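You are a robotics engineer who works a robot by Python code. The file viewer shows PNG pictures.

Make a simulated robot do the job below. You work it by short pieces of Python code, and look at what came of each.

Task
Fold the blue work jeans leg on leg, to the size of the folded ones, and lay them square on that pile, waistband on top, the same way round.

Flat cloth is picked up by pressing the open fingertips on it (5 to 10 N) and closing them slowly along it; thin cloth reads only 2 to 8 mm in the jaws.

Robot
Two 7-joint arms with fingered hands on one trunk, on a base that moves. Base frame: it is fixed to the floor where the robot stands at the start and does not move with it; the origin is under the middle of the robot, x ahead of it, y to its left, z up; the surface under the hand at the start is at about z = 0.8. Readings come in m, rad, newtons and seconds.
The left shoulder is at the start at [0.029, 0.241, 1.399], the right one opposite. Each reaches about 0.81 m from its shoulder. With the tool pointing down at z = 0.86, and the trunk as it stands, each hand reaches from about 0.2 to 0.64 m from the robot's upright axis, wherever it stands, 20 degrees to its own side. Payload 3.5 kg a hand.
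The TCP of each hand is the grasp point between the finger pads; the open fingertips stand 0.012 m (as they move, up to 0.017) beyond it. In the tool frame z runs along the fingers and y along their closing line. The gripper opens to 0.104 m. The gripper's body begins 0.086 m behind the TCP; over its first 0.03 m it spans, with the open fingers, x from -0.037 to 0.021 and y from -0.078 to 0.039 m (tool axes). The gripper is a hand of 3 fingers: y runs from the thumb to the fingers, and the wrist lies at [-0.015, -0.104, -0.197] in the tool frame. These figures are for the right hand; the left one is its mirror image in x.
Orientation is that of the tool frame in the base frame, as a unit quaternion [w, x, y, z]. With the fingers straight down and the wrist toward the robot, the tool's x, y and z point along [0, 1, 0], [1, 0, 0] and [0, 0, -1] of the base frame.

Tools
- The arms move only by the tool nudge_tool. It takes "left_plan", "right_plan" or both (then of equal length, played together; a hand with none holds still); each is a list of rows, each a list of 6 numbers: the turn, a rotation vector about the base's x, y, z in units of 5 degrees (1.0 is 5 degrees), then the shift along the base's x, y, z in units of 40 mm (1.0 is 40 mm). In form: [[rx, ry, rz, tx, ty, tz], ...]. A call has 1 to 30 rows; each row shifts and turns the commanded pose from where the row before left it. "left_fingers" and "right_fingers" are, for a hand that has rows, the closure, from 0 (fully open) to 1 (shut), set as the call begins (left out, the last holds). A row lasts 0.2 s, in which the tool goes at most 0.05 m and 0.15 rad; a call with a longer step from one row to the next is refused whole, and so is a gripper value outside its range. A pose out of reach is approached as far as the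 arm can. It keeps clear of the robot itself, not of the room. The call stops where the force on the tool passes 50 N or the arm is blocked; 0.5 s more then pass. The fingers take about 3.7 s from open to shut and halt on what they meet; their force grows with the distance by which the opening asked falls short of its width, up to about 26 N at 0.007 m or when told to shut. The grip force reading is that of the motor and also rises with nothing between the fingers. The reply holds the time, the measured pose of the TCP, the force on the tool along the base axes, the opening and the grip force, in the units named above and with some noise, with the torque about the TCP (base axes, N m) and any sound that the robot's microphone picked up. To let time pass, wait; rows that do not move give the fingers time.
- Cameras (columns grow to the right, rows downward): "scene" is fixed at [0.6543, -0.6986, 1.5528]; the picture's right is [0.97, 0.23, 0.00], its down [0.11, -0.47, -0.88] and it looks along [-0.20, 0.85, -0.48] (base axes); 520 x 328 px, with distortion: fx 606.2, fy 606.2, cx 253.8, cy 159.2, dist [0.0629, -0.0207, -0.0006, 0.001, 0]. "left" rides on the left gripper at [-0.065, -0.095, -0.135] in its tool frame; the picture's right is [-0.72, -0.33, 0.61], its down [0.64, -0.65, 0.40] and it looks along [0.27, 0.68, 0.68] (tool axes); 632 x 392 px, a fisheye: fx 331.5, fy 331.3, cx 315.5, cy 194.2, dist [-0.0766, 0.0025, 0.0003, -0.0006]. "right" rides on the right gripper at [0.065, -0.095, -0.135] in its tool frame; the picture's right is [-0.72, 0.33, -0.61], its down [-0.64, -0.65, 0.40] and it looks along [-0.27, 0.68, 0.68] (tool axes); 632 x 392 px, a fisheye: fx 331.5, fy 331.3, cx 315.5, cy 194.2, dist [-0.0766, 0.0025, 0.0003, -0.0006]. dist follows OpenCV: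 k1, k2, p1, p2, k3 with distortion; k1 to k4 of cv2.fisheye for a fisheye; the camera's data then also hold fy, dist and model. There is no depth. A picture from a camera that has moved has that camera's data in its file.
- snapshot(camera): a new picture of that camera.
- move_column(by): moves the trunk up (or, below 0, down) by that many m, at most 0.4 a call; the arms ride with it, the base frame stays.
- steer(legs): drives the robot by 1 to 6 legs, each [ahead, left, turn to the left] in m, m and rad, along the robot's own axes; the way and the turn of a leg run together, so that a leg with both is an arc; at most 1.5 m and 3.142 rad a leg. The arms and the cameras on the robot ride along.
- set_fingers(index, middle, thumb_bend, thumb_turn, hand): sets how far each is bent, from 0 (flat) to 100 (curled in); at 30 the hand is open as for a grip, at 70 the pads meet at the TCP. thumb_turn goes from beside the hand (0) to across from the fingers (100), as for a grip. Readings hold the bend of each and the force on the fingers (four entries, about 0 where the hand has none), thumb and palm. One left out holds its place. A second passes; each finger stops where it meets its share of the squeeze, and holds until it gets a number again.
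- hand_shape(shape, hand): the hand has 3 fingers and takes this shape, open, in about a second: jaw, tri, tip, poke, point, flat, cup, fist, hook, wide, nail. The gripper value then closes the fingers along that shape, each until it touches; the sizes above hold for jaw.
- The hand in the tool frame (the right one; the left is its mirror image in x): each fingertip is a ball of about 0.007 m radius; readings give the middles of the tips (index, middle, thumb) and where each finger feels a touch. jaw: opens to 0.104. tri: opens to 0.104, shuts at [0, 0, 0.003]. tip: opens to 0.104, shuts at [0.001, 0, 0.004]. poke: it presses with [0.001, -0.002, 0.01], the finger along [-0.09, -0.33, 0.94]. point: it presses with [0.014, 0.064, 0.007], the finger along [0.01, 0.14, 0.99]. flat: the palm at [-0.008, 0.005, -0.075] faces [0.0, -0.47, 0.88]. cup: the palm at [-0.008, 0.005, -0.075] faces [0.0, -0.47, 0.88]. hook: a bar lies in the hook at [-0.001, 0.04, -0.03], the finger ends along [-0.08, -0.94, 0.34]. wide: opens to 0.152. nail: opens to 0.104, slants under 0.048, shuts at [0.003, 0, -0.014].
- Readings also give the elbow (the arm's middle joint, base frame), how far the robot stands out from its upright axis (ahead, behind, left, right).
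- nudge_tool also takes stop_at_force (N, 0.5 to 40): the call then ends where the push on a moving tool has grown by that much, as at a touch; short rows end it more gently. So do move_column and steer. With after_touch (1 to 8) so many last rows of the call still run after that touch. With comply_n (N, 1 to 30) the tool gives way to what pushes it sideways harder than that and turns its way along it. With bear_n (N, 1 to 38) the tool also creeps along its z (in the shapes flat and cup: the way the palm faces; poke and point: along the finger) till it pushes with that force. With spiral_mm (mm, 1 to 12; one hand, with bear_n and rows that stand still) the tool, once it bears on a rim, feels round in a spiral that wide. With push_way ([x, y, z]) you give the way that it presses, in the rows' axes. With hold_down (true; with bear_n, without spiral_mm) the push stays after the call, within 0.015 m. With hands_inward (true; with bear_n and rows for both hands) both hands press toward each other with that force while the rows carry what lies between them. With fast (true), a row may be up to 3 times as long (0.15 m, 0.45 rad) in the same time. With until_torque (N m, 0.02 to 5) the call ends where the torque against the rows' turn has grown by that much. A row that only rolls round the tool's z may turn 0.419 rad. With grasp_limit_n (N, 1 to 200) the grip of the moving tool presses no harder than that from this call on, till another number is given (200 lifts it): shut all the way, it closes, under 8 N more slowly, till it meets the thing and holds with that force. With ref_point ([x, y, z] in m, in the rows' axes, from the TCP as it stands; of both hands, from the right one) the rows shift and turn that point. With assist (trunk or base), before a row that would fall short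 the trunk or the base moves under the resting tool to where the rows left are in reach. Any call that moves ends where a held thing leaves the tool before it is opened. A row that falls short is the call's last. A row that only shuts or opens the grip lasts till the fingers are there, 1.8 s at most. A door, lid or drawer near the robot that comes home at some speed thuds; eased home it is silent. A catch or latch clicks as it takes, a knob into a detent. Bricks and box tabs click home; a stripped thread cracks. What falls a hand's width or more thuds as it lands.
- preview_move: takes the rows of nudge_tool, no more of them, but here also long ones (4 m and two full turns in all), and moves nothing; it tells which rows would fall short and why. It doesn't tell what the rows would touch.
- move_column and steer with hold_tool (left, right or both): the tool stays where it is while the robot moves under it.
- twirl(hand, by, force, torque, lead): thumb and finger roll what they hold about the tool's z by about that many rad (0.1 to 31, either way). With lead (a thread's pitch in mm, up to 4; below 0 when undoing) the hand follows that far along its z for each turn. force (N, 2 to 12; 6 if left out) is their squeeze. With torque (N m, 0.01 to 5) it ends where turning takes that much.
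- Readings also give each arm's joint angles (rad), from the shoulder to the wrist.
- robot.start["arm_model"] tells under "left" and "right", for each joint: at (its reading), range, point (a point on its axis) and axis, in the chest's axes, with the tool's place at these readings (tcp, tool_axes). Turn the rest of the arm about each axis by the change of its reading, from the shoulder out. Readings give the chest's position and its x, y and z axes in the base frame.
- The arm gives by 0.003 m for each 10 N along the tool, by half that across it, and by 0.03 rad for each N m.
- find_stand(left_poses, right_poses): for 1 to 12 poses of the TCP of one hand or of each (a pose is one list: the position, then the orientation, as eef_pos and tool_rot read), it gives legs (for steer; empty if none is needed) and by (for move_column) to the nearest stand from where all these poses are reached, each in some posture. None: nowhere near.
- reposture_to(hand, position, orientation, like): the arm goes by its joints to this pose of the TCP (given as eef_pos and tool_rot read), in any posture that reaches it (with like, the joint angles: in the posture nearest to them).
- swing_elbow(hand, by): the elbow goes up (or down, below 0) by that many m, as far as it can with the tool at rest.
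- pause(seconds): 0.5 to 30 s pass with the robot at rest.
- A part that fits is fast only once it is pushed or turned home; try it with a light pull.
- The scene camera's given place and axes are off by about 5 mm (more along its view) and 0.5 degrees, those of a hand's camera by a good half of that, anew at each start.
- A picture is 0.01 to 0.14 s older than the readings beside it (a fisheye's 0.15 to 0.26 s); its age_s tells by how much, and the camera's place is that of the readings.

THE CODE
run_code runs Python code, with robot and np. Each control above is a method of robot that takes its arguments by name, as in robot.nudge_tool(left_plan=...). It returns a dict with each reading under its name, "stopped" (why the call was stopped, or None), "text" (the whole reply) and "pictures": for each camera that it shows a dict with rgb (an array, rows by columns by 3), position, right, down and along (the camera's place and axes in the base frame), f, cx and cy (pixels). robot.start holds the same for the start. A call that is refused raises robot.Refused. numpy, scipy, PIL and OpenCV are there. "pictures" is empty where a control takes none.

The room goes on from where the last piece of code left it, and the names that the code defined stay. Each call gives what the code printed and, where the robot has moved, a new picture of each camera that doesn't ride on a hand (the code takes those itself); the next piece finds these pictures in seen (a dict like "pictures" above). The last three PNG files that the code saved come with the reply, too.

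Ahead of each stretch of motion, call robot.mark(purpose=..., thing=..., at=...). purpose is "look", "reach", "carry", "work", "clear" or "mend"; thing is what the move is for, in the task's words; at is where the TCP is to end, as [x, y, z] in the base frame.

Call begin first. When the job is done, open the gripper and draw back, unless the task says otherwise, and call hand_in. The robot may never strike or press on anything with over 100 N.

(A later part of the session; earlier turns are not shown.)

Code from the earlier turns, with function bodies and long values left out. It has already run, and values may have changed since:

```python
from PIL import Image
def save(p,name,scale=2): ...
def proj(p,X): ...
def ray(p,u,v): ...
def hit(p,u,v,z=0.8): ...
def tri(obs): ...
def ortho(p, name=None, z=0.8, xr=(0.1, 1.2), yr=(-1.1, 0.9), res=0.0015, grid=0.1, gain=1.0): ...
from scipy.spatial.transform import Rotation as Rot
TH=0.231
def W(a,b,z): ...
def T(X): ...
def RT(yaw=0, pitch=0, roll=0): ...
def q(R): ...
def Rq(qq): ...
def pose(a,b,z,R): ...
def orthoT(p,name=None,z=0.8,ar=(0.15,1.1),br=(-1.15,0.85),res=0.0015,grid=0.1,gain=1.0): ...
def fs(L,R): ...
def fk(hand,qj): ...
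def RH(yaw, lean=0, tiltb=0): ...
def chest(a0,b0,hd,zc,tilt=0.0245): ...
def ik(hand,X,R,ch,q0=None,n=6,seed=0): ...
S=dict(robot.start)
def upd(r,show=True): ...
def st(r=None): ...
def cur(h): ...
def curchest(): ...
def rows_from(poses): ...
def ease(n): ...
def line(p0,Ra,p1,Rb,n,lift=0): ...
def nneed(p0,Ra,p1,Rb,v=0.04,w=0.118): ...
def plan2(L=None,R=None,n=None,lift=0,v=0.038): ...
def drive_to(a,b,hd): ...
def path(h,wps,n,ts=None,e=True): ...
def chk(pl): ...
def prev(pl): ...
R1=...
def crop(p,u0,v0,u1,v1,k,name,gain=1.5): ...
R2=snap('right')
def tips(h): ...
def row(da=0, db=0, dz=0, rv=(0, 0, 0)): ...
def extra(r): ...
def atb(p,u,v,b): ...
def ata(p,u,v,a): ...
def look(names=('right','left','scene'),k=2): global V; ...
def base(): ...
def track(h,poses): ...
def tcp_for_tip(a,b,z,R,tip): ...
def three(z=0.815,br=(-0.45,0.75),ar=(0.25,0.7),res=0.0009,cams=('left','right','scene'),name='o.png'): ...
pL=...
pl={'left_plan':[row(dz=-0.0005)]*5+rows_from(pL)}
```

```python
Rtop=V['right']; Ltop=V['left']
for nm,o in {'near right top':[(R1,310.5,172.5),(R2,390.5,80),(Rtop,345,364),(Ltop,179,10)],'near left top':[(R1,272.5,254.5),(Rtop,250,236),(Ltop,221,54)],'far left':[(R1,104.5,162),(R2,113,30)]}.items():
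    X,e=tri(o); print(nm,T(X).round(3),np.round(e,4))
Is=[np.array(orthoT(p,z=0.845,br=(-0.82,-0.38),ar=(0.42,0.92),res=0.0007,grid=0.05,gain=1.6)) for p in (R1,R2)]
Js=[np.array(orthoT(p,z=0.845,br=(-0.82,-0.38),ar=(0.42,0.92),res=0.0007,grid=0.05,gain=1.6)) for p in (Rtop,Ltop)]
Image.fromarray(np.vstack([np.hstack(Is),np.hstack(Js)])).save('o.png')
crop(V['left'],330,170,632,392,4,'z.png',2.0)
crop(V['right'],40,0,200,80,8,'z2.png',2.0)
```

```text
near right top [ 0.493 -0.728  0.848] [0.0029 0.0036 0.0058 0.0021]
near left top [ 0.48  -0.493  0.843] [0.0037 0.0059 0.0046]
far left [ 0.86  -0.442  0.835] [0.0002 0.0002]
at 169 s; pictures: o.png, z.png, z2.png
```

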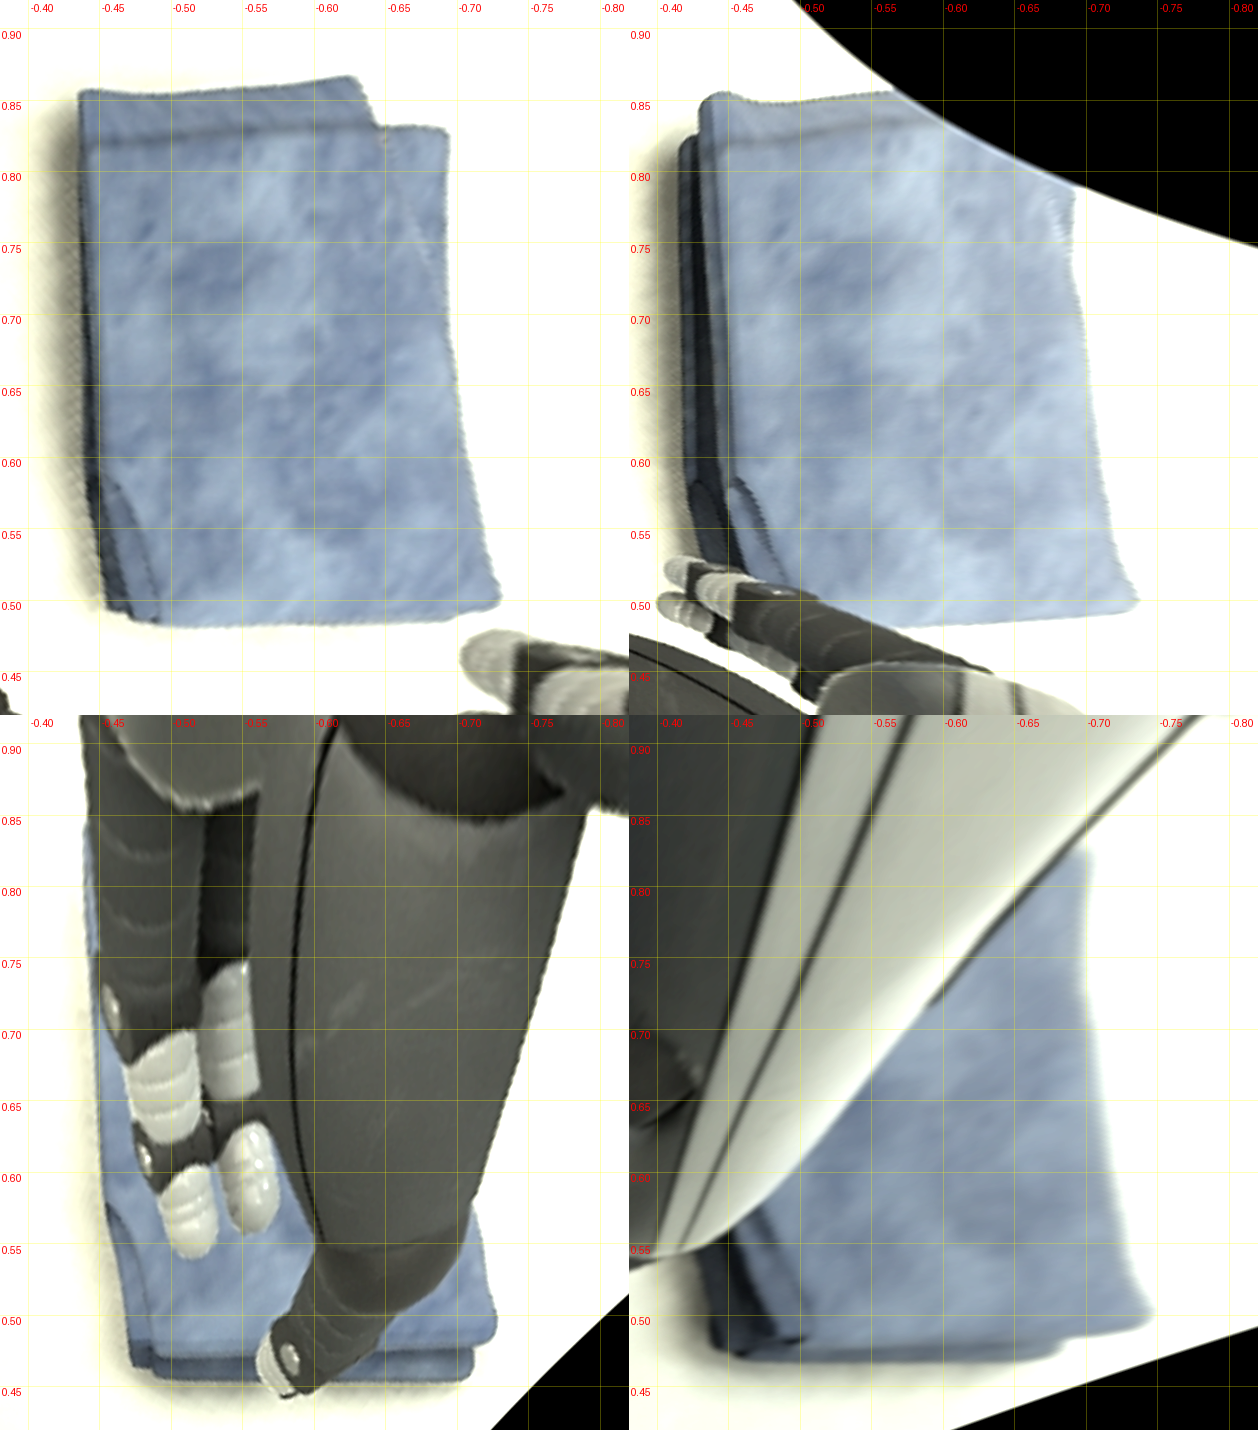

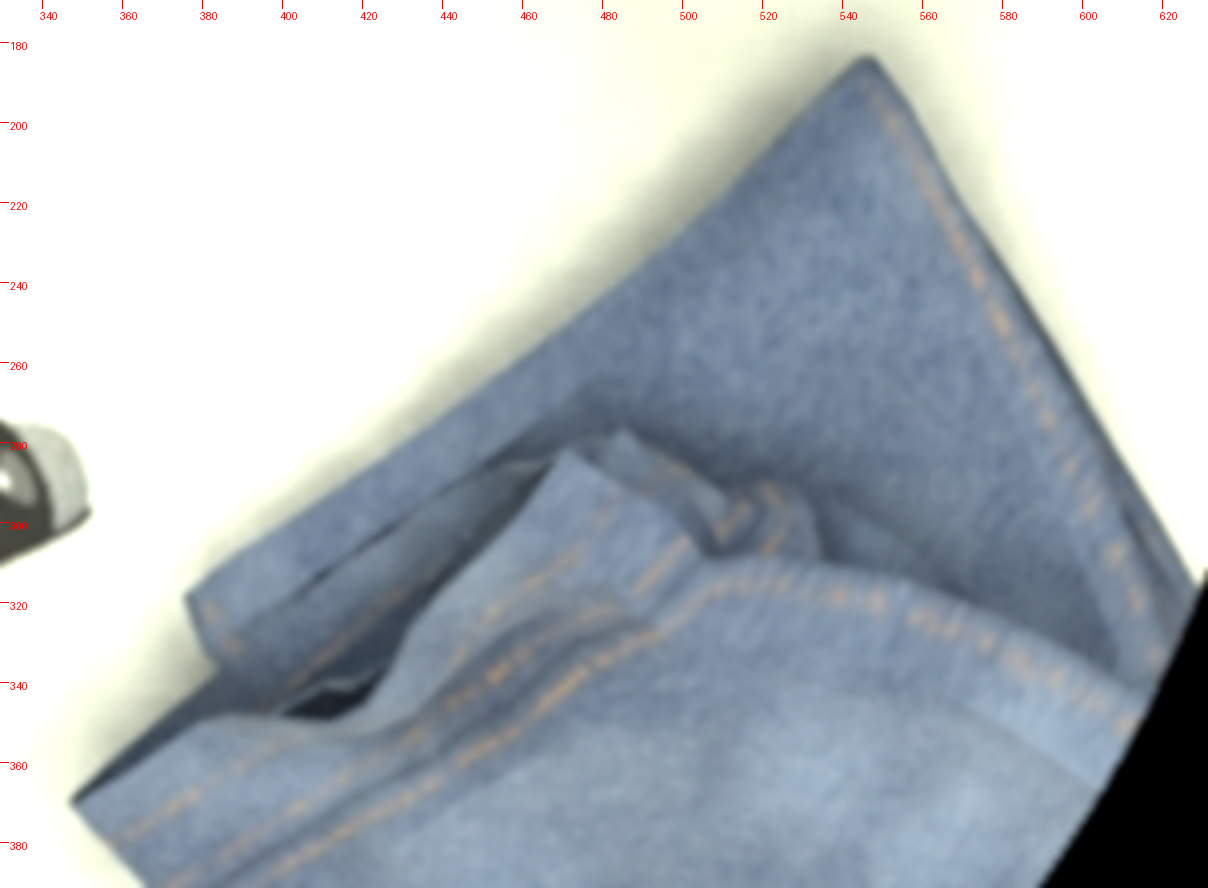

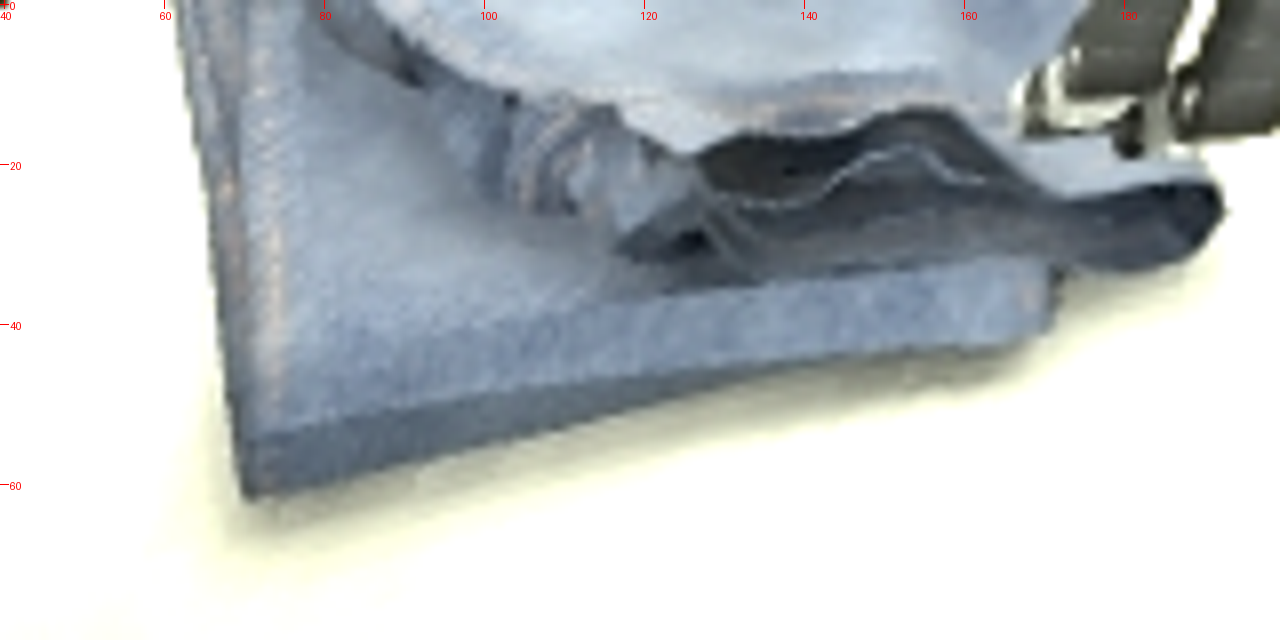

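```python
robot.mark(purpose='reach',thing='folded blue work jeans, at the waistband end',at=[float(v) for v in W(0.465,-0.02,0.82)])
Rp=RH(-90,2,3.4)
pL=path('left',[(W(0.466,-0.085,0.93),RH(-90,3,8)),(W(0.465,-0.062,0.885),Rp)],13,ts=[0,0.6,1])
pl={'left_plan':rows_from(pL)}
if prev(pl):
    r=upd(robot.nudge_tool(**pl,left_fingers=0.0)); extra(r); look(k=4,names=('left',))
    print(tips('left').round(4))
    orthoT(V['left'],'o.png',z=0.835,br=(-0.2,0.15),ar=(0.28,0.63),res=0.0004,grid=0.02,gain=2.0)
```

```text
left_plan 13 max step 0.011 m 0.035 rad
every row is in reach
t 171.7 stopped: None
  left abz [ 0.4653 -0.0614  0.8853] z_t [ 0.04  0.06 -1.  ] y_t [-0.   -1.   -0.06] F [0.1 0.3 0.1] w 0.0955 ff 0.0 q [ 0.78  0.68 -0.87  1.6   1.38 -1.25 -0.98] elb [0.24 0.19 1.09]
  right abz [ 0.358  -0.5283  1.0905] z_t [-0.08  0.   -1.  ] y_t [ 0.9   0.42 -0.07] F [-0.  -0.1  0.7] w 0.0304 ff 0.0 q [ 0.91  1.63 -0.74  2.43  1.47 -1.06  0.44] elb [ 0.07 -0.77  1.28]
  base ab [ 0.016 -0.228] hd -0.01 chest [ 0.043 -0.226  1.271] [0.08  0.018 0.997] [-0.365, 0.389]
left joints allow a turn about the tool's z of: [2.443, -2.793]
[[ 0.4595 -0.1199  0.8783]
 [ 0.4759 -0.12    0.878 ]
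 [ 0.4663 -0.003   0.8867]]
at 173 s; pictures: scene, l.png, o.png
```

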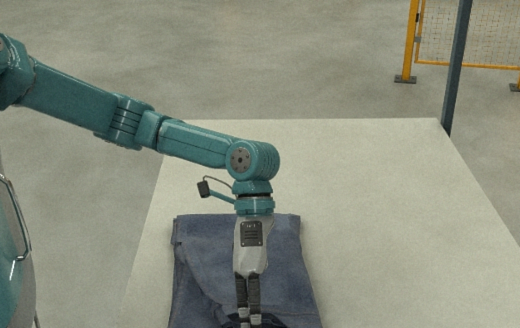

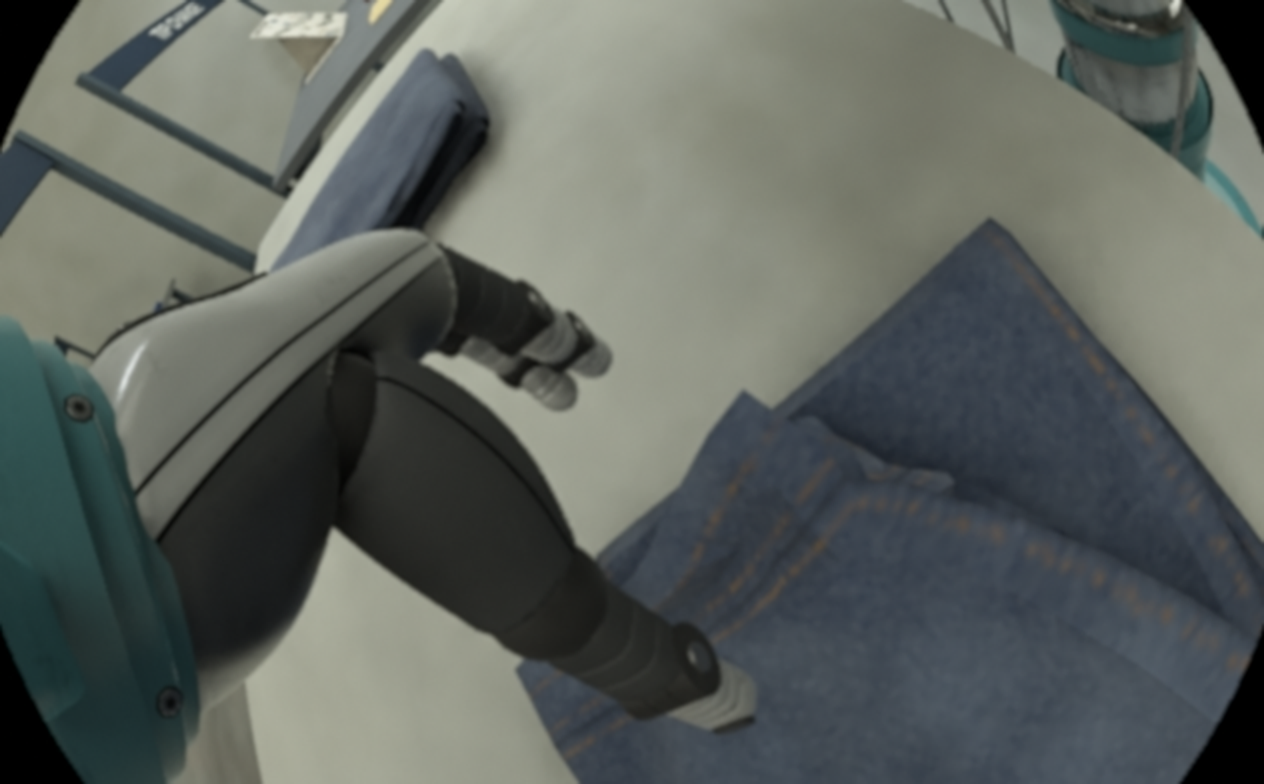

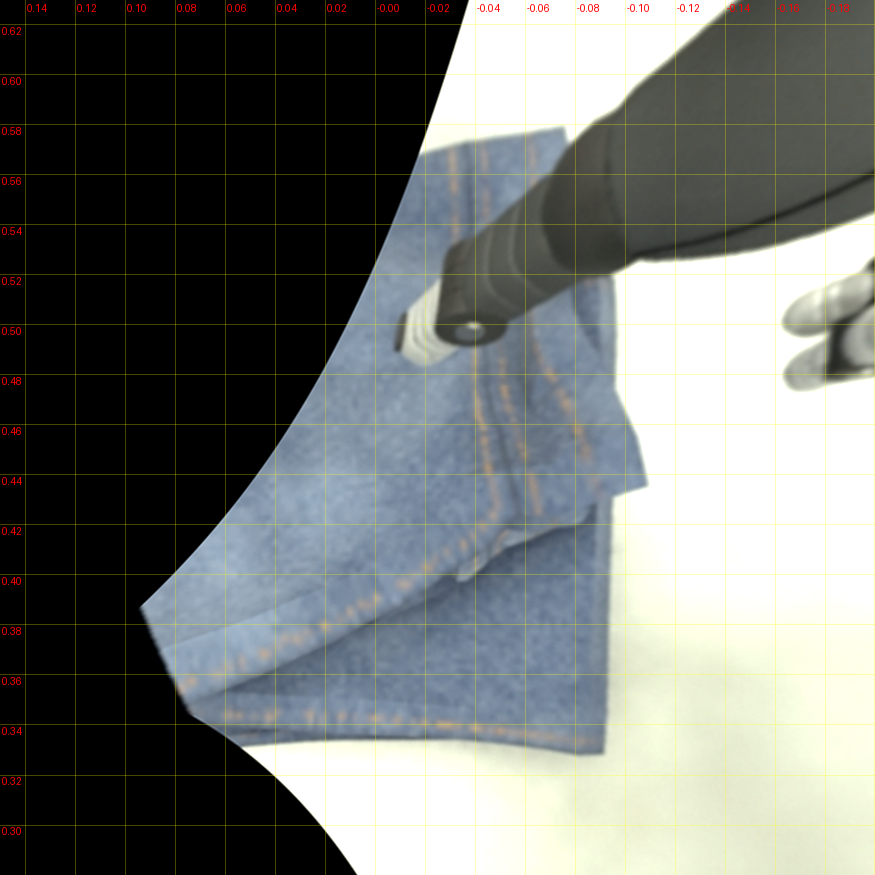

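```python
r=upd(robot.nudge_tool(**plan2(L=(W(0.467,-0.058,0.835),RH(-90,2,3.0)),n=4)),False)
r=upd(robot.nudge_tool(left_plan=[row(dz=-0.004)]*6,stop_at_force=7))
print(tips('left').round(4))
r=upd(robot.nudge_tool(left_plan=[row()]*2,bear_n=9,push_way=[0,0,-1]))
print(tips('left').round(4),S['left_torque']); look(k=3,names=('left',)); crop(V['right'],40,0,200,80,8,'z2.png',2.0)
```

```text
t 178.1 stopped: stopped in row 6 (left hand): the force on the tool changed by as much as was asked; the commanded pose now lies on the row's line, as far along as the tool got
  left abz [ 0.4676 -0.0583  0.8193] z_t [ 0.03  0.06 -1.  ] y_t [ 0.   -1.   -0.06] F [-0.5  1.7  4.3] w 0.0928 ff 0.1 q [ 0.71  0.61 -0.89  1.4   1.36 -1.16 -1.14] elb [0.23 0.17 1.07]
  right abz [ 0.3576 -0.5283  1.0904] z_t [-0.08  0.   -1.  ] y_t [ 0.9   0.42 -0.07] F [ 0.1 -0.   0. ] w 0.0304 ff 0.1 q [ 0.91  1.63 -0.74  2.43  1.47 -1.06  0.44] elb [ 0.07 -0.77  1.28]
  base ab [ 0.016 -0.228] hd -0.01 chest [ 0.043 -0.226  1.271] [0.079 0.018 0.997] [-0.365, 0.389]
[[ 0.4618 -0.1169  0.8122]
 [ 0.4782 -0.1169  0.8119]
 [ 0.4667  0.0012  0.8225]]
t 179.1 stopped: None
  left abz [ 0.4677 -0.0566  0.8181] z_t [ 0.03  0.06 -1.  ] y_t [ 0.   -1.   -0.06] F [-0.2  2.5  6.4] w 0.0913 ff 0.1 q [ 0.71  0.61 -0.89  1.4   1.36 -1.16 -1.14] elb [0.23 0.17 1.07]
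  right abz [ 0.3576 -0.5283  1.0905] z_t [-0.08  0.   -1.  ] y_t [ 0.9   0.42 -0.07] F [ 0.2 -0.5  0. ] w 0.0304 ff 0.0 q [ 0.91  1.63 -0.74  2.43  1.47 -1.06  0.44] elb [ 0.07 -0.77  1.28]
  base ab [ 0.016 -0.228] hd -0.01 chest [ 0.043 -0.226  1.271] [0.079 0.018 0.997] [-0.365, 0.389]
[[ 0.4619 -0.1151  0.8109]
 [ 0.4783 -0.1152  0.8105]
 [ 0.4682  0.0015  0.8208]] [0.27, 0.06, 0.02]
at 180 s; pictures: scene, l.png, z2.png
```

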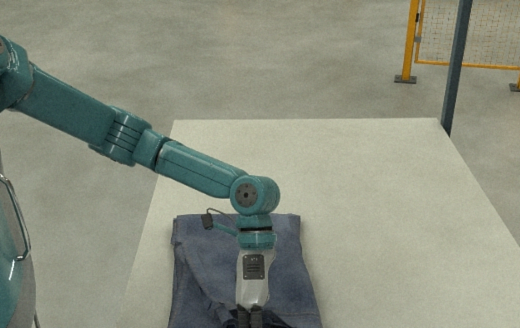

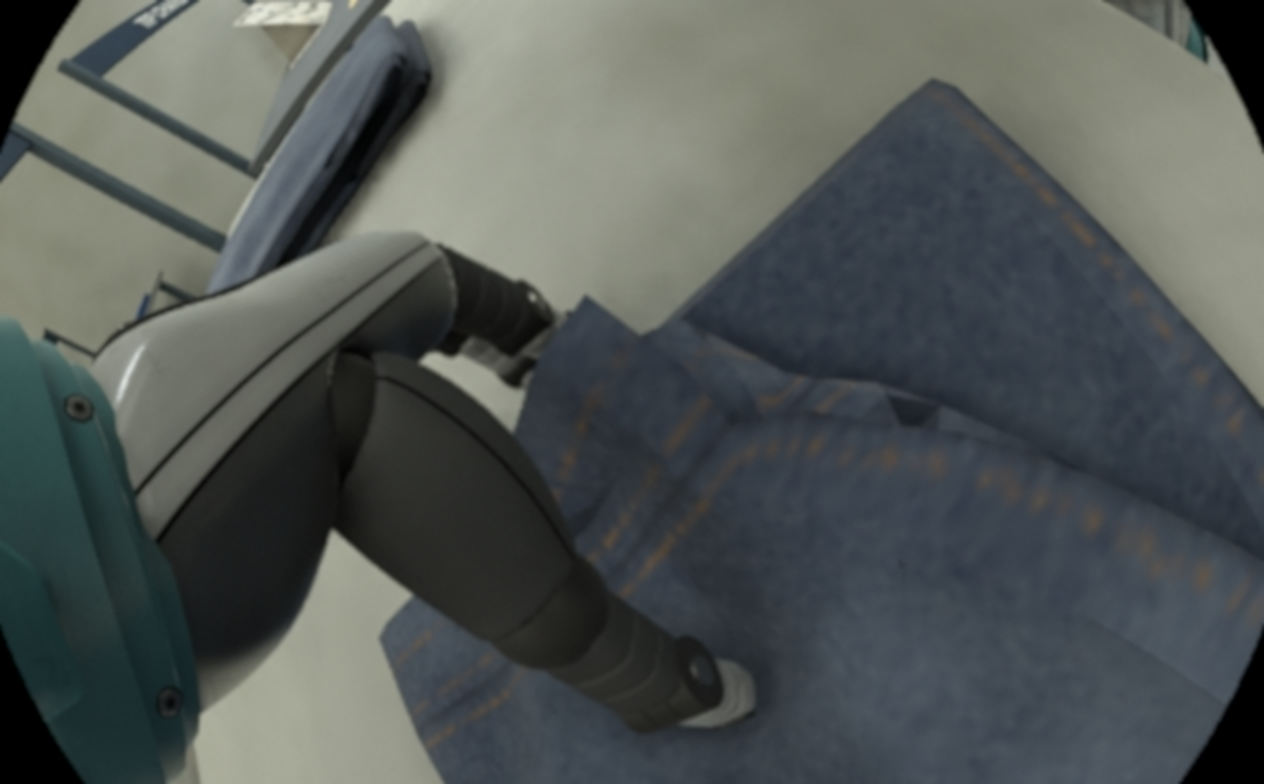

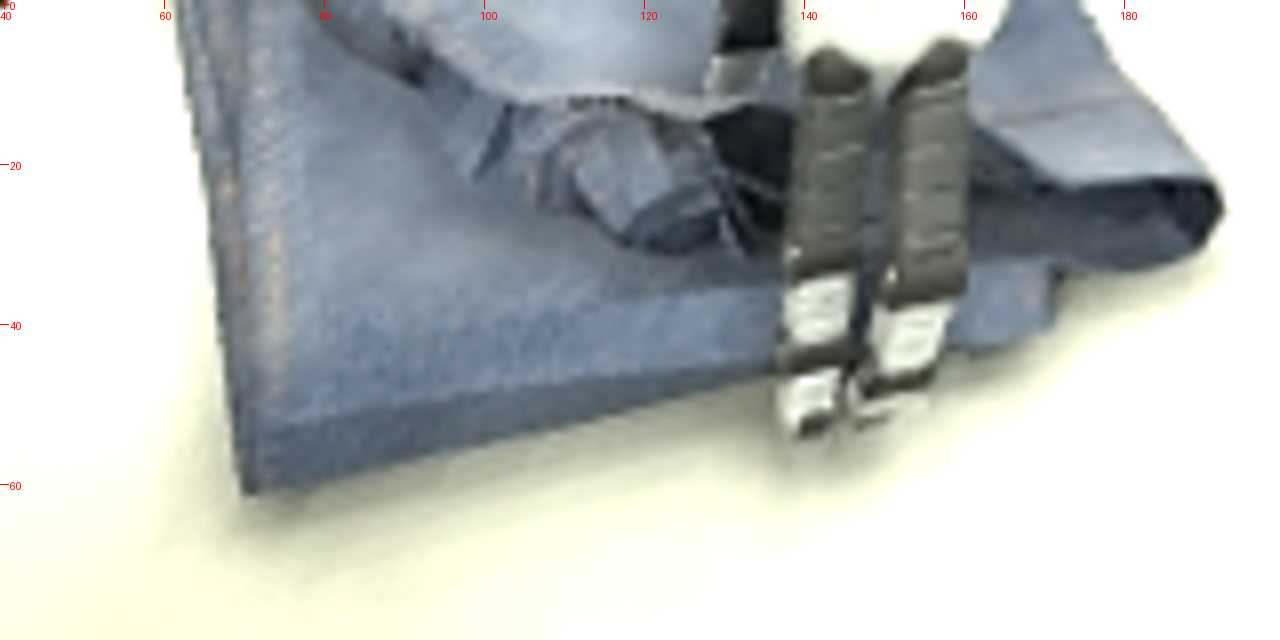

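```python
ts_=[min(12,np.degrees(np.arcsin(0.008/(0.117-0.0056*k)))) for k in range(16)]
Lr=[row(db=0.0028,rv=(ts_[k+1]-ts_[k],0,0)) for k in range(15)]+[row()]*6
r=upd(robot.nudge_tool(left_plan=Lr,left_fingers=1,bear_n=9,push_way=[0,0,-1],grasp_limit_n=200)); extra(r)
print(tips('left').round(4)); look(k=3,names=('left',)); crop(V['right'],40,0,200,80,8,'z2.png',2.0); crop(V['scene'],150,170,340,328,7,'z.png',2.0)
```

```text
t 187.0 stopped: None
  left abz [ 0.4688 -0.0151  0.8143] z_t [ 0.04  0.21 -0.98] y_t [ 0.01 -0.98 -0.21] F [-0.9  2.7 13. ] w 0.0328 ff 25.5 q [ 0.74  0.65 -0.93  1.42  1.26 -1.2  -1.09] elb [0.23 0.18 1.08]
  right abz [ 0.3573 -0.5282  1.0906] z_t [-0.08  0.   -1.  ] y_t [ 0.9   0.42 -0.07] F [ 0.1 -0.2  0.1] w 0.0304 ff 0.1 q [ 0.91  1.63 -0.74  2.43  1.47 -1.06  0.44] elb [ 0.07 -0.77  1.28]
  base ab [ 0.016 -0.227] hd -0.01 chest [ 0.042 -0.226  1.271] [0.079 0.018 0.997] [-0.365, 0.389]
left joints allow a turn about the tool's z of: [2.094, -3.142]
[[ 0.4636 -0.0097  0.8152]
 [ 0.4786 -0.0117  0.8141]
 [ 0.4691  0.0301  0.8211]]
at 187 s; pictures: scene, l.png, z2.png, z.png
```

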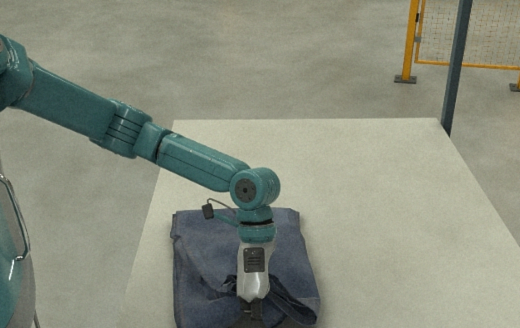

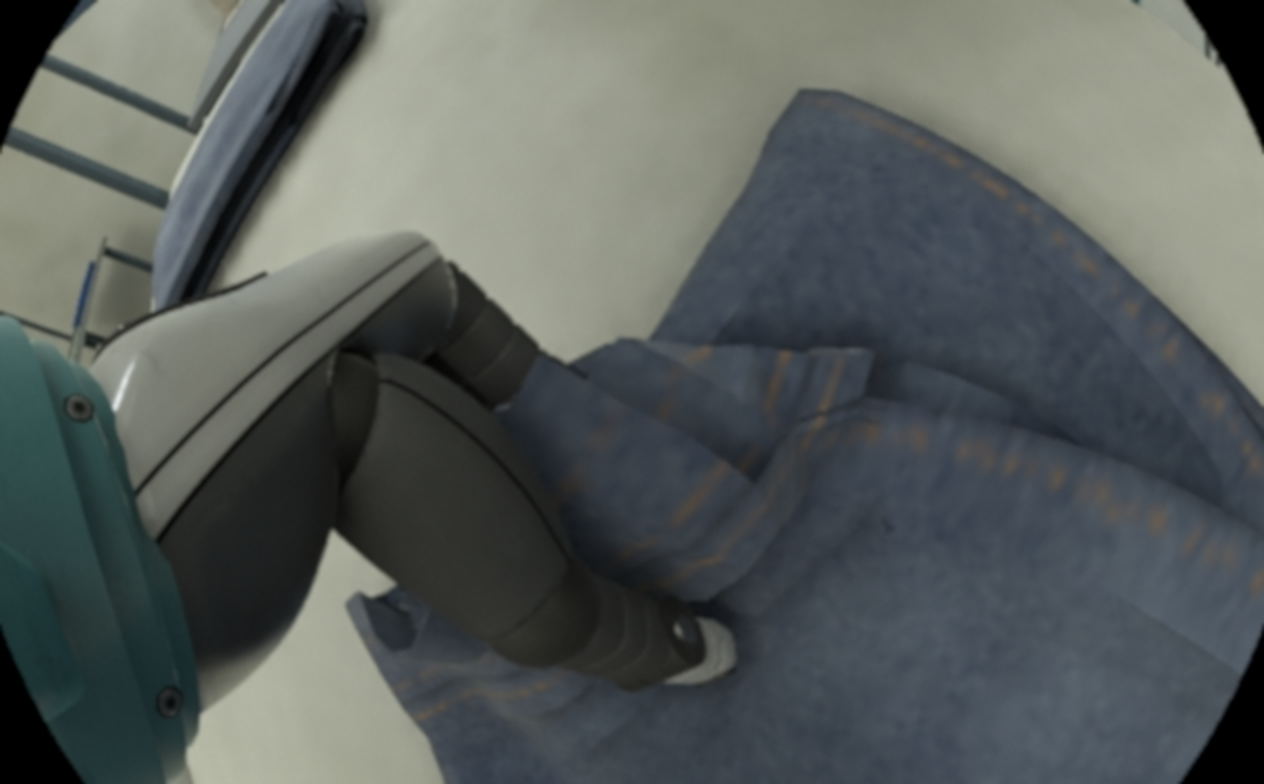

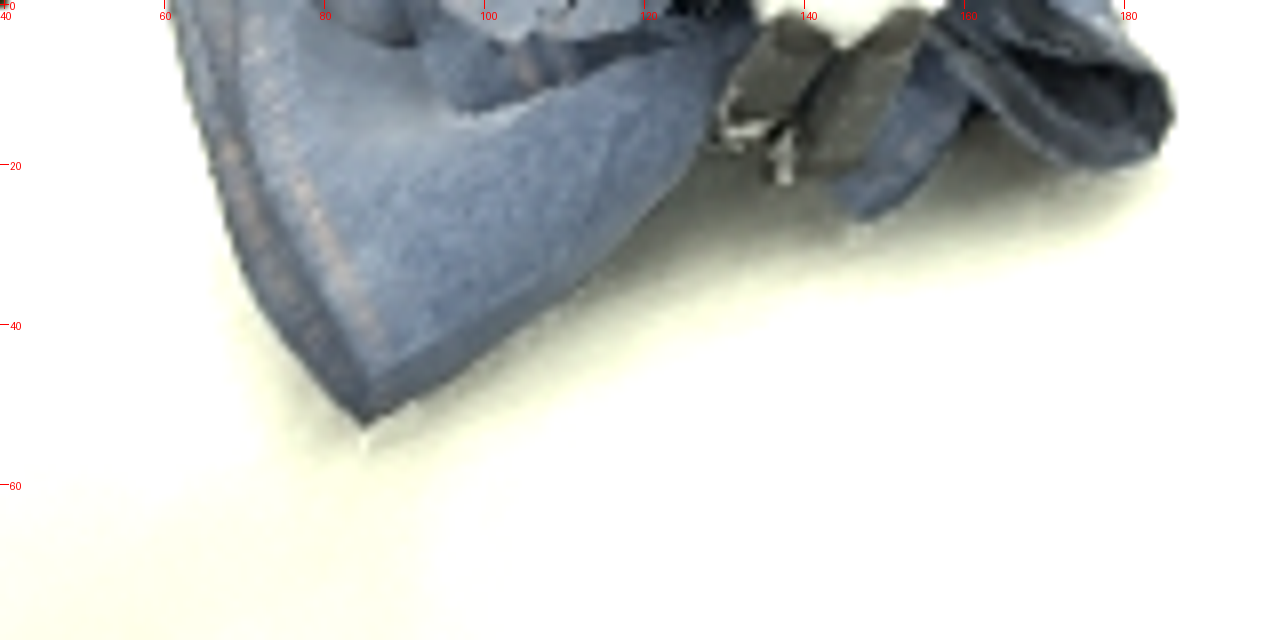

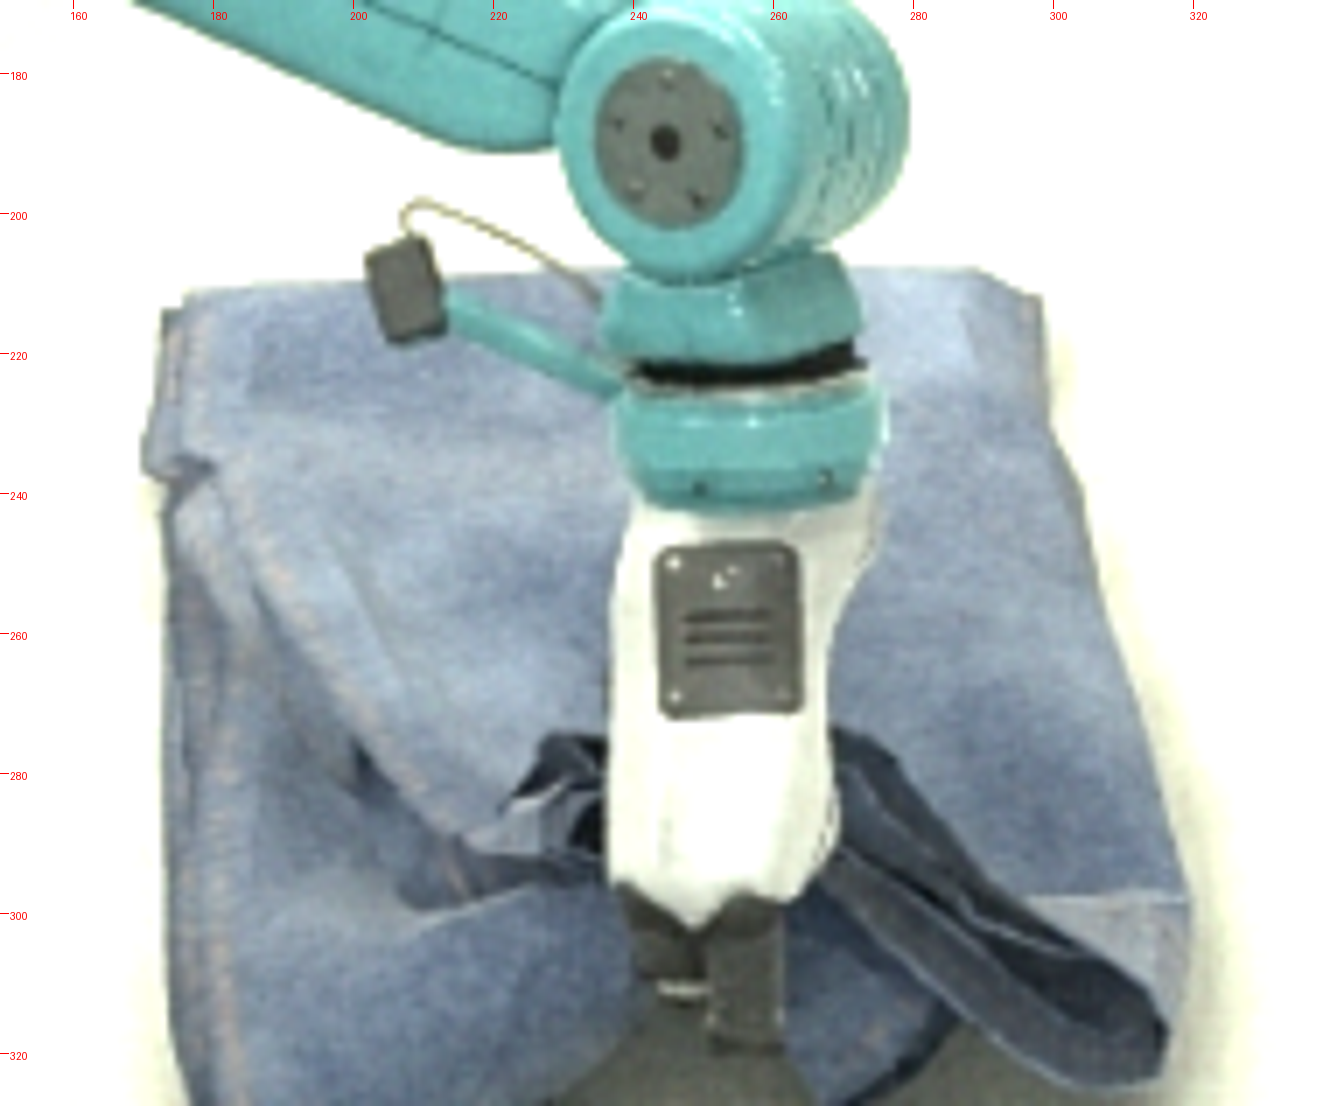

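```python
robot.mark(purpose='carry',thing='folded blue work jeans onto the pile',at=[float(v) for v in W(0.77,-0.57,0.875)])
pL=path('left',[(W(0.468,-0.008,0.90),RH(-90,2,10))],9)
r=upd(robot.nudge_tool(left_plan=rows_from(pL))); extra(r)
print(tips('left').round(4),S['left_fingertips']); look(k=3,names=('left',)); crop(V['right'],40,0,200,80,8,'z2.png',2.0); crop(V['scene'],150,150,340,328,7,'z.png',2.0)
```

```text
t 190.1 stopped: None
  left abz [ 0.4671 -0.0097  0.8944] z_t [ 0.03  0.15 -0.99] y_t [-0.   -0.99 -0.15] F [ 0.   1.3 -3.8] w 0.0074 ff 26.2 q [ 0.79  0.75 -0.84  1.6   1.38 -1.33 -1.01] elb [0.23 0.2  1.1 ]
  right abz [ 0.3582 -0.528   1.0905] z_t [-0.08  0.   -1.  ] y_t [ 0.9   0.42 -0.07] F [-0.5 -0.1  0.4] w 0.0304 ff 0.1 q [ 0.91  1.63 -0.74  2.43  1.47 -1.06  0.44] elb [ 0.07 -0.77  1.28]
  base ab [ 0.016 -0.228] hd -0.01 chest [ 0.043 -0.226  1.271] [0.08  0.018 0.997] [-0.365, 0.389]
left joints allow a turn about the tool's z of: [2.443, -2.967]
[[ 0.4622 -0.0043  0.8946]
 [ 0.4761 -0.006   0.8932]
 [ 0.4676  0.0264  0.8975]] [[-0.0049, -0.0054, 0.0005], [0.0089, -0.0035, 0.002], [0.0004, -0.0361, 0.0025]]
at 190 s; pictures: scene, l.png, z2.png, z.png
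```

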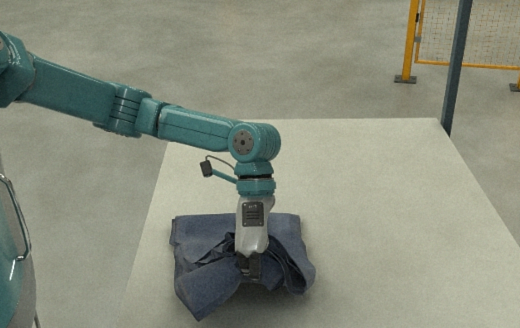

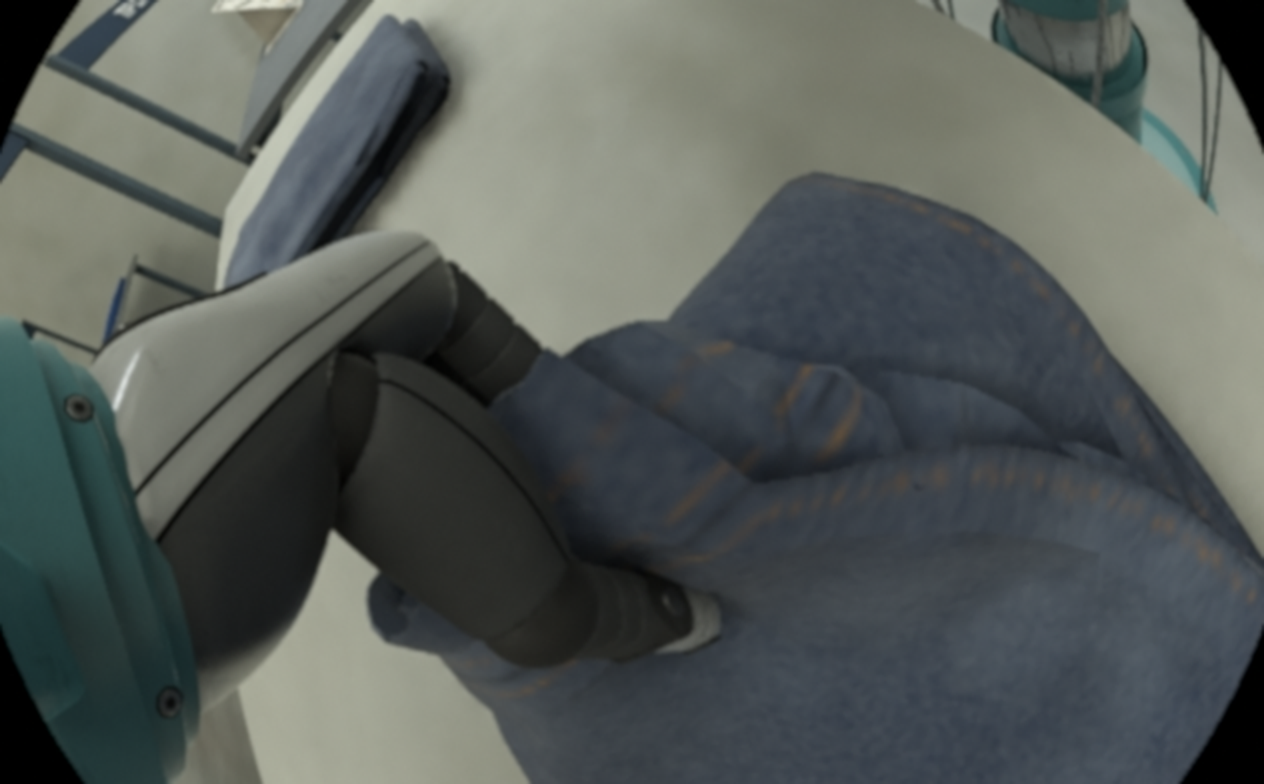

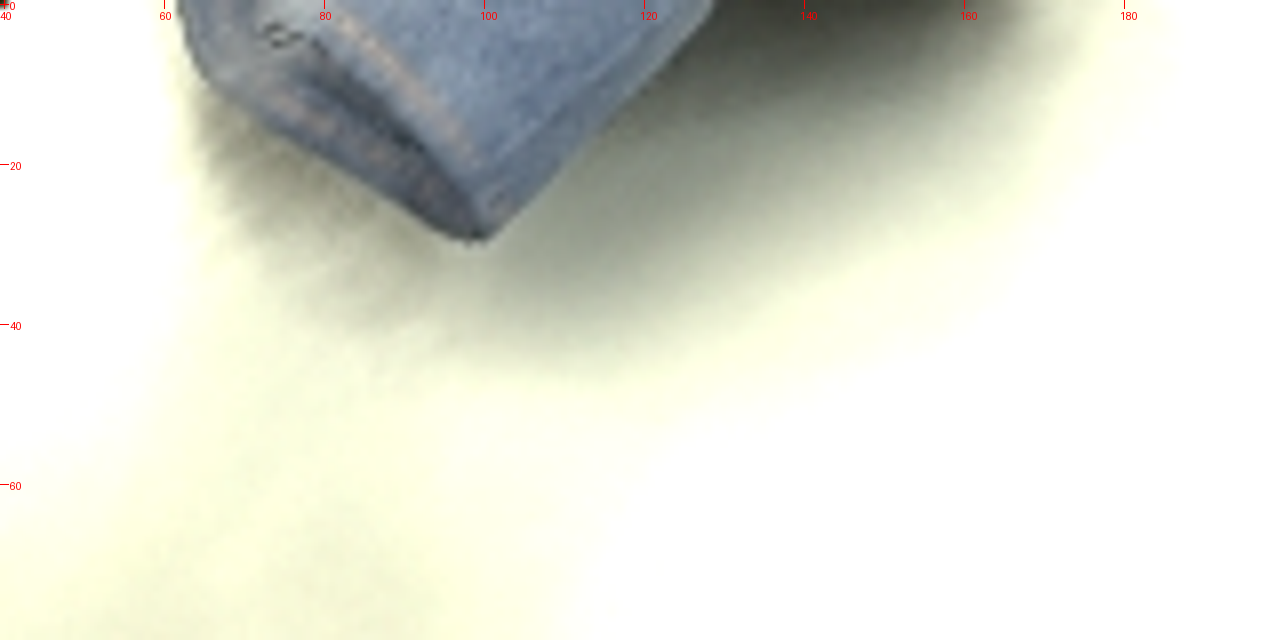

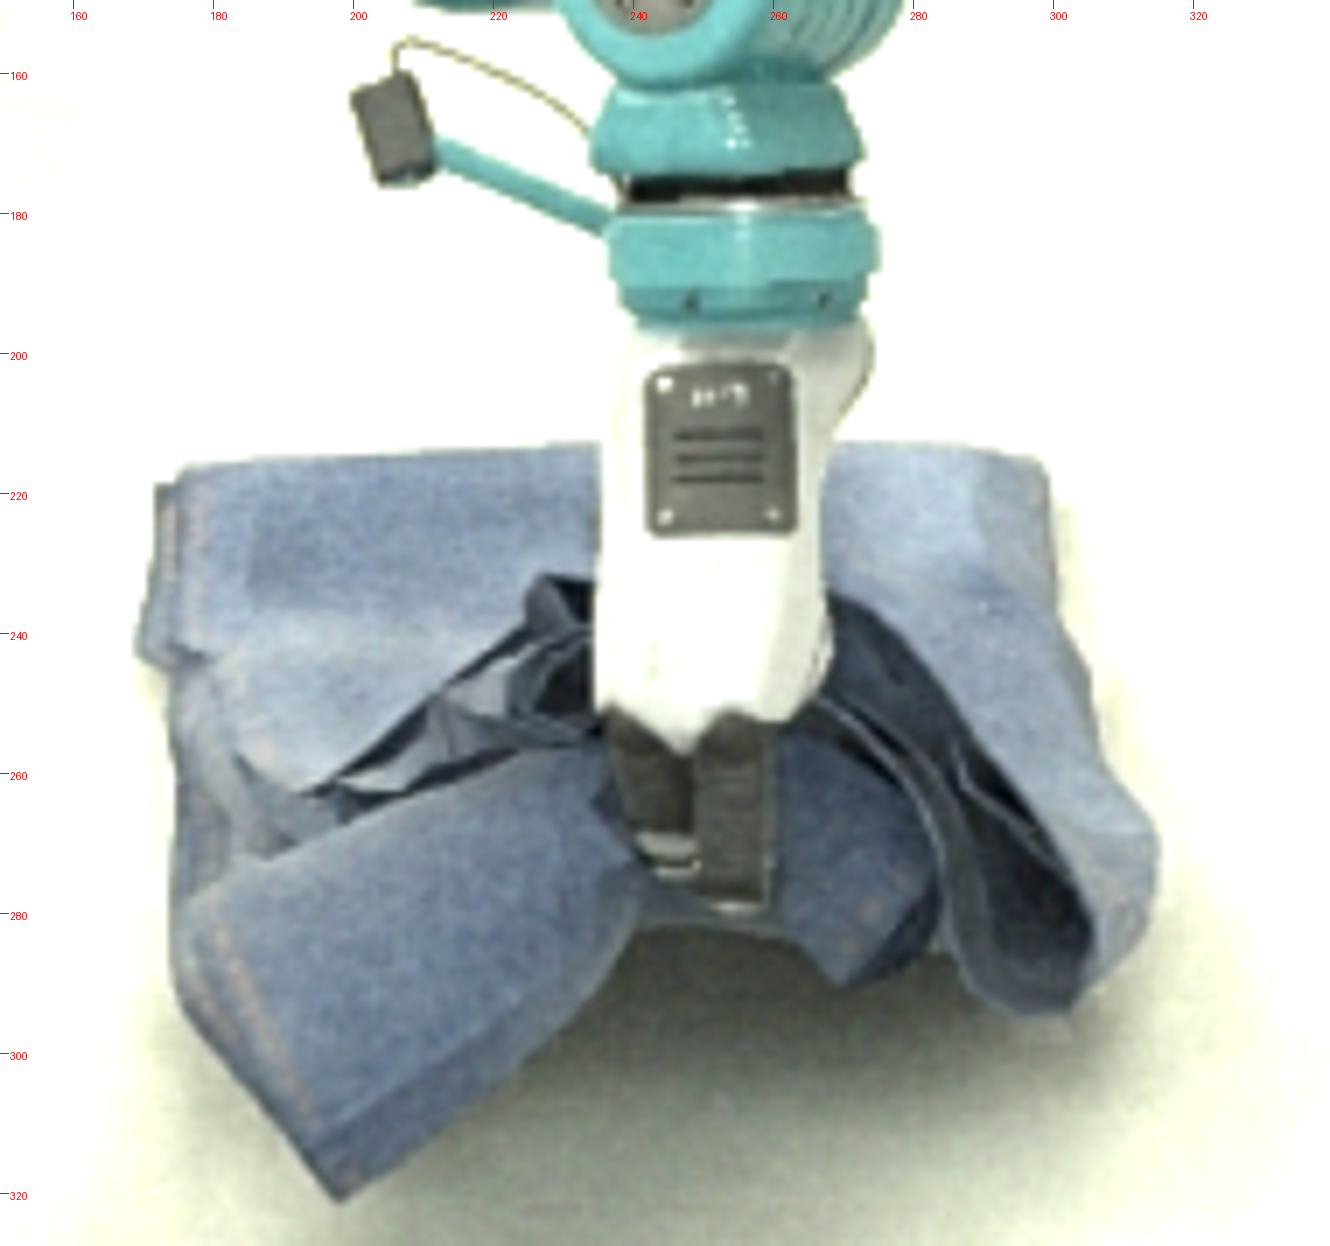

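```python
print('grey table corner',T(hit(R1,393,118,0.8)).round(2),T(tri([(R1,393,118),(R2,442,67)])[0]).round(2),'green',T(hit(R2,550,125,0.8)).round(2),T(hit(R2,580,175,0.8)).round(2))
def chest2(a0,b0,hd,zc=1.271,off=0.028,tilt=0.081):
    Rz=Rot.from_euler('z',TH+hd); return W(a0,b0,zc)+Rz.apply([off,0,0]),(Rz*Rot.from_euler('y',tilt)).as_matrix()
for (a0,b0,hd) in [(0.05,-0.62,-0.35),(0.05,-0.68,-0.35),(0.04,-0.62,-0.5)]:
    ch=chest2(a0,b0,hd); qq=np.array(S['left_joint angles'])
    for (a,z,pit) in [(0.50,1.16,10),(0.53,1.10,8),(0.66,1.0,5),(0.79,0.87,0),(0.79,0.87,10)]:
        e,qq=ik('left',W(a,-0.565,z),RH(2,pit),ch,q0=qq,n=3); _,_,pts=fk('left',qq)
        print((a0,b0,hd),(a,z,pit),round(e,3),qq.round(2),T(ch[0]+ch[1]@pts[3]).round(2))
```

```text
grey table corner [ 0.32 -1.29  0.8 ] [ 0.31 -1.31  0.79] green [-1.09 -2.75  0.8 ] [-1.54 -2.47  0.8 ]
(0.05, -0.62, -0.35) (0.5, 1.16, 10) 0.0 [ 1.77  0.84 -1.39  2.48  1.04 -1.98  1.83] [ 0.45 -0.29  1.3 ]
(0.05, -0.62, -0.35) (0.53, 1.1, 8) 0.0 [ 1.65  0.89 -1.52  2.4   0.84 -1.82  1.78] [ 0.45 -0.28  1.27]
(0.05, -0.62, -0.35) (0.66, 1.0, 5) 0.0 [ 1.45  0.85 -1.58  1.84  0.66 -1.36  1.52] [ 0.45 -0.29  1.22]
(0.05, -0.62, -0.35) (0.79, 0.87, 0) 0.0 [ 1.27  0.4  -1.53  0.7   0.86 -0.79  1.01] [ 0.46 -0.42  1.16]
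(0.05, -0.62, -0.35) (0.79, 0.87, 10) 0.0 [ 1.27  0.5  -1.66  0.93  0.54 -0.77  1.42] [ 0.46 -0.39  1.16]
(0.05, -0.68, -0.35) (0.5, 1.16, 10) 0.02 [ 2.36  1.04 -1.98  2.48  1.22 -1.61  1.77] [ 0.39 -0.29  1.37]
(0.05, -0.68, -0.35) (0.53, 1.1, 8) 0.005 [ 2.25  1.06 -2.17  2.48  0.93 -1.48  1.85] [ 0.4  -0.28  1.35]
(0.05, -0.68, -0.35) (0.66, 1.0, 5) 0.0 [ 1.92  0.94 -2.2   1.92  0.76 -1.08  1.7 ] [ 0.44 -0.32  1.31]
(0.05, -0.68, -0.35) (0.79, 0.87, 0) 0.0 [ 1.47  0.53 -2.1   0.84  1.18 -0.59  1.16] [ 0.47 -0.44  1.21]
(0.05, -0.68, -0.35) (0.79, 0.87, 10) 0.0 [ 1.47  0.6  -2.11  1.04  0.65 -0.61  1.66] [ 0.47 -0.42  1.21]
(0.04, -0.62, -0.5) (0.5, 1.16, 10) 0.018 [ 2.45  0.95 -2.08  2.48  1.28 -1.66  1.96] [ 0.44 -0.3   1.4 ]
(0.04, -0.62, -0.5) (0.53, 1.1, 8) 0.005 [ 2.23  1.03 -2.14  2.48  0.98 -1.6   1.98] [ 0.45 -0.29  1.35]
(0.04, -0.62, -0.5) (0.66, 1.0, 5) 0.0 [ 1.91  1.   -2.18  1.96  0.75 -1.19  1.78] [ 0.47 -0.31  1.3 ]
(0.04, -0.62, -0.5) (0.79, 0.87, 0) 0.0 [ 1.49  0.65 -2.09  0.95  1.07 -0.66  1.34] [ 0.49 -0.41  1.21]
(0.04, -0.62, -0.5) (0.79, 0.87, 10) 0.0 [ 1.49  0.69 -2.14  1.13  0.63 -0.7   1.78] [ 0.49 -0.4   1.21]
at 190 s; pictures: none, as the robot has not moved
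```

```python
pL=path('left',[(W(0.47,0.03,1.02),RH(-90,2,4)),(W(0.48,0.04,1.11),RH(-84,3,-2)),(W(0.50,0.0,1.17),RH(-35,6,-4))],20,ts=[0,0.3,0.55,1])
pl={'left_plan':rows_from(pL)}
if prev(pl):
    r=upd(robot.nudge_tool(**pl)); extra(r)
    print(tips('left').round(4),S['left_fingertips']); look(k=3)
```

```text
left_plan 20 max step 0.025 m 0.118 rad
every row is in reach
t 194.8 stopped: None
  left abz [ 5.0010e-01 -7.0000e-04  1.1698e+00] z_t [ 0.11 -0.07 -0.99] y_t [ 0.81 -0.57  0.13] F [-0.6  0.6 -6.1] w 0.0047 ff 26.3 q [ 1.14  0.97 -0.61  2.03  1.31 -1.42  0.26] elb [0.24 0.25 1.2 ]
  right abz [ 0.3584 -0.5282  1.0903] z_t [-0.08  0.   -1.  ] y_t [ 0.9   0.42 -0.08] F [-0.4 -0.1  0.4] w 0.0304 ff 0.1 q [ 0.91  1.63 -0.74  2.43  1.46 -1.06  0.44] elb [ 0.07 -0.77  1.28]
  base ab [ 0.016 -0.228] hd -0.01 chest [ 0.043 -0.226  1.271] [0.08  0.018 0.997] [-0.365, 0.389]
left joints allow a turn about the tool's z of: [2.967, -2.967]
[[ 0.4941 -0.0027  1.1669]
 [ 0.5054  0.0071  1.1657]
 [ 0.4778  0.0246  1.1646]] [[-0.0051, -0.0041, 0.0024], [0.0094, -0.0007, 0.0041], [0.0079, -0.0332, 0.001]]
at 196 s; pictures: scene, r.png, l.png, s.png
```

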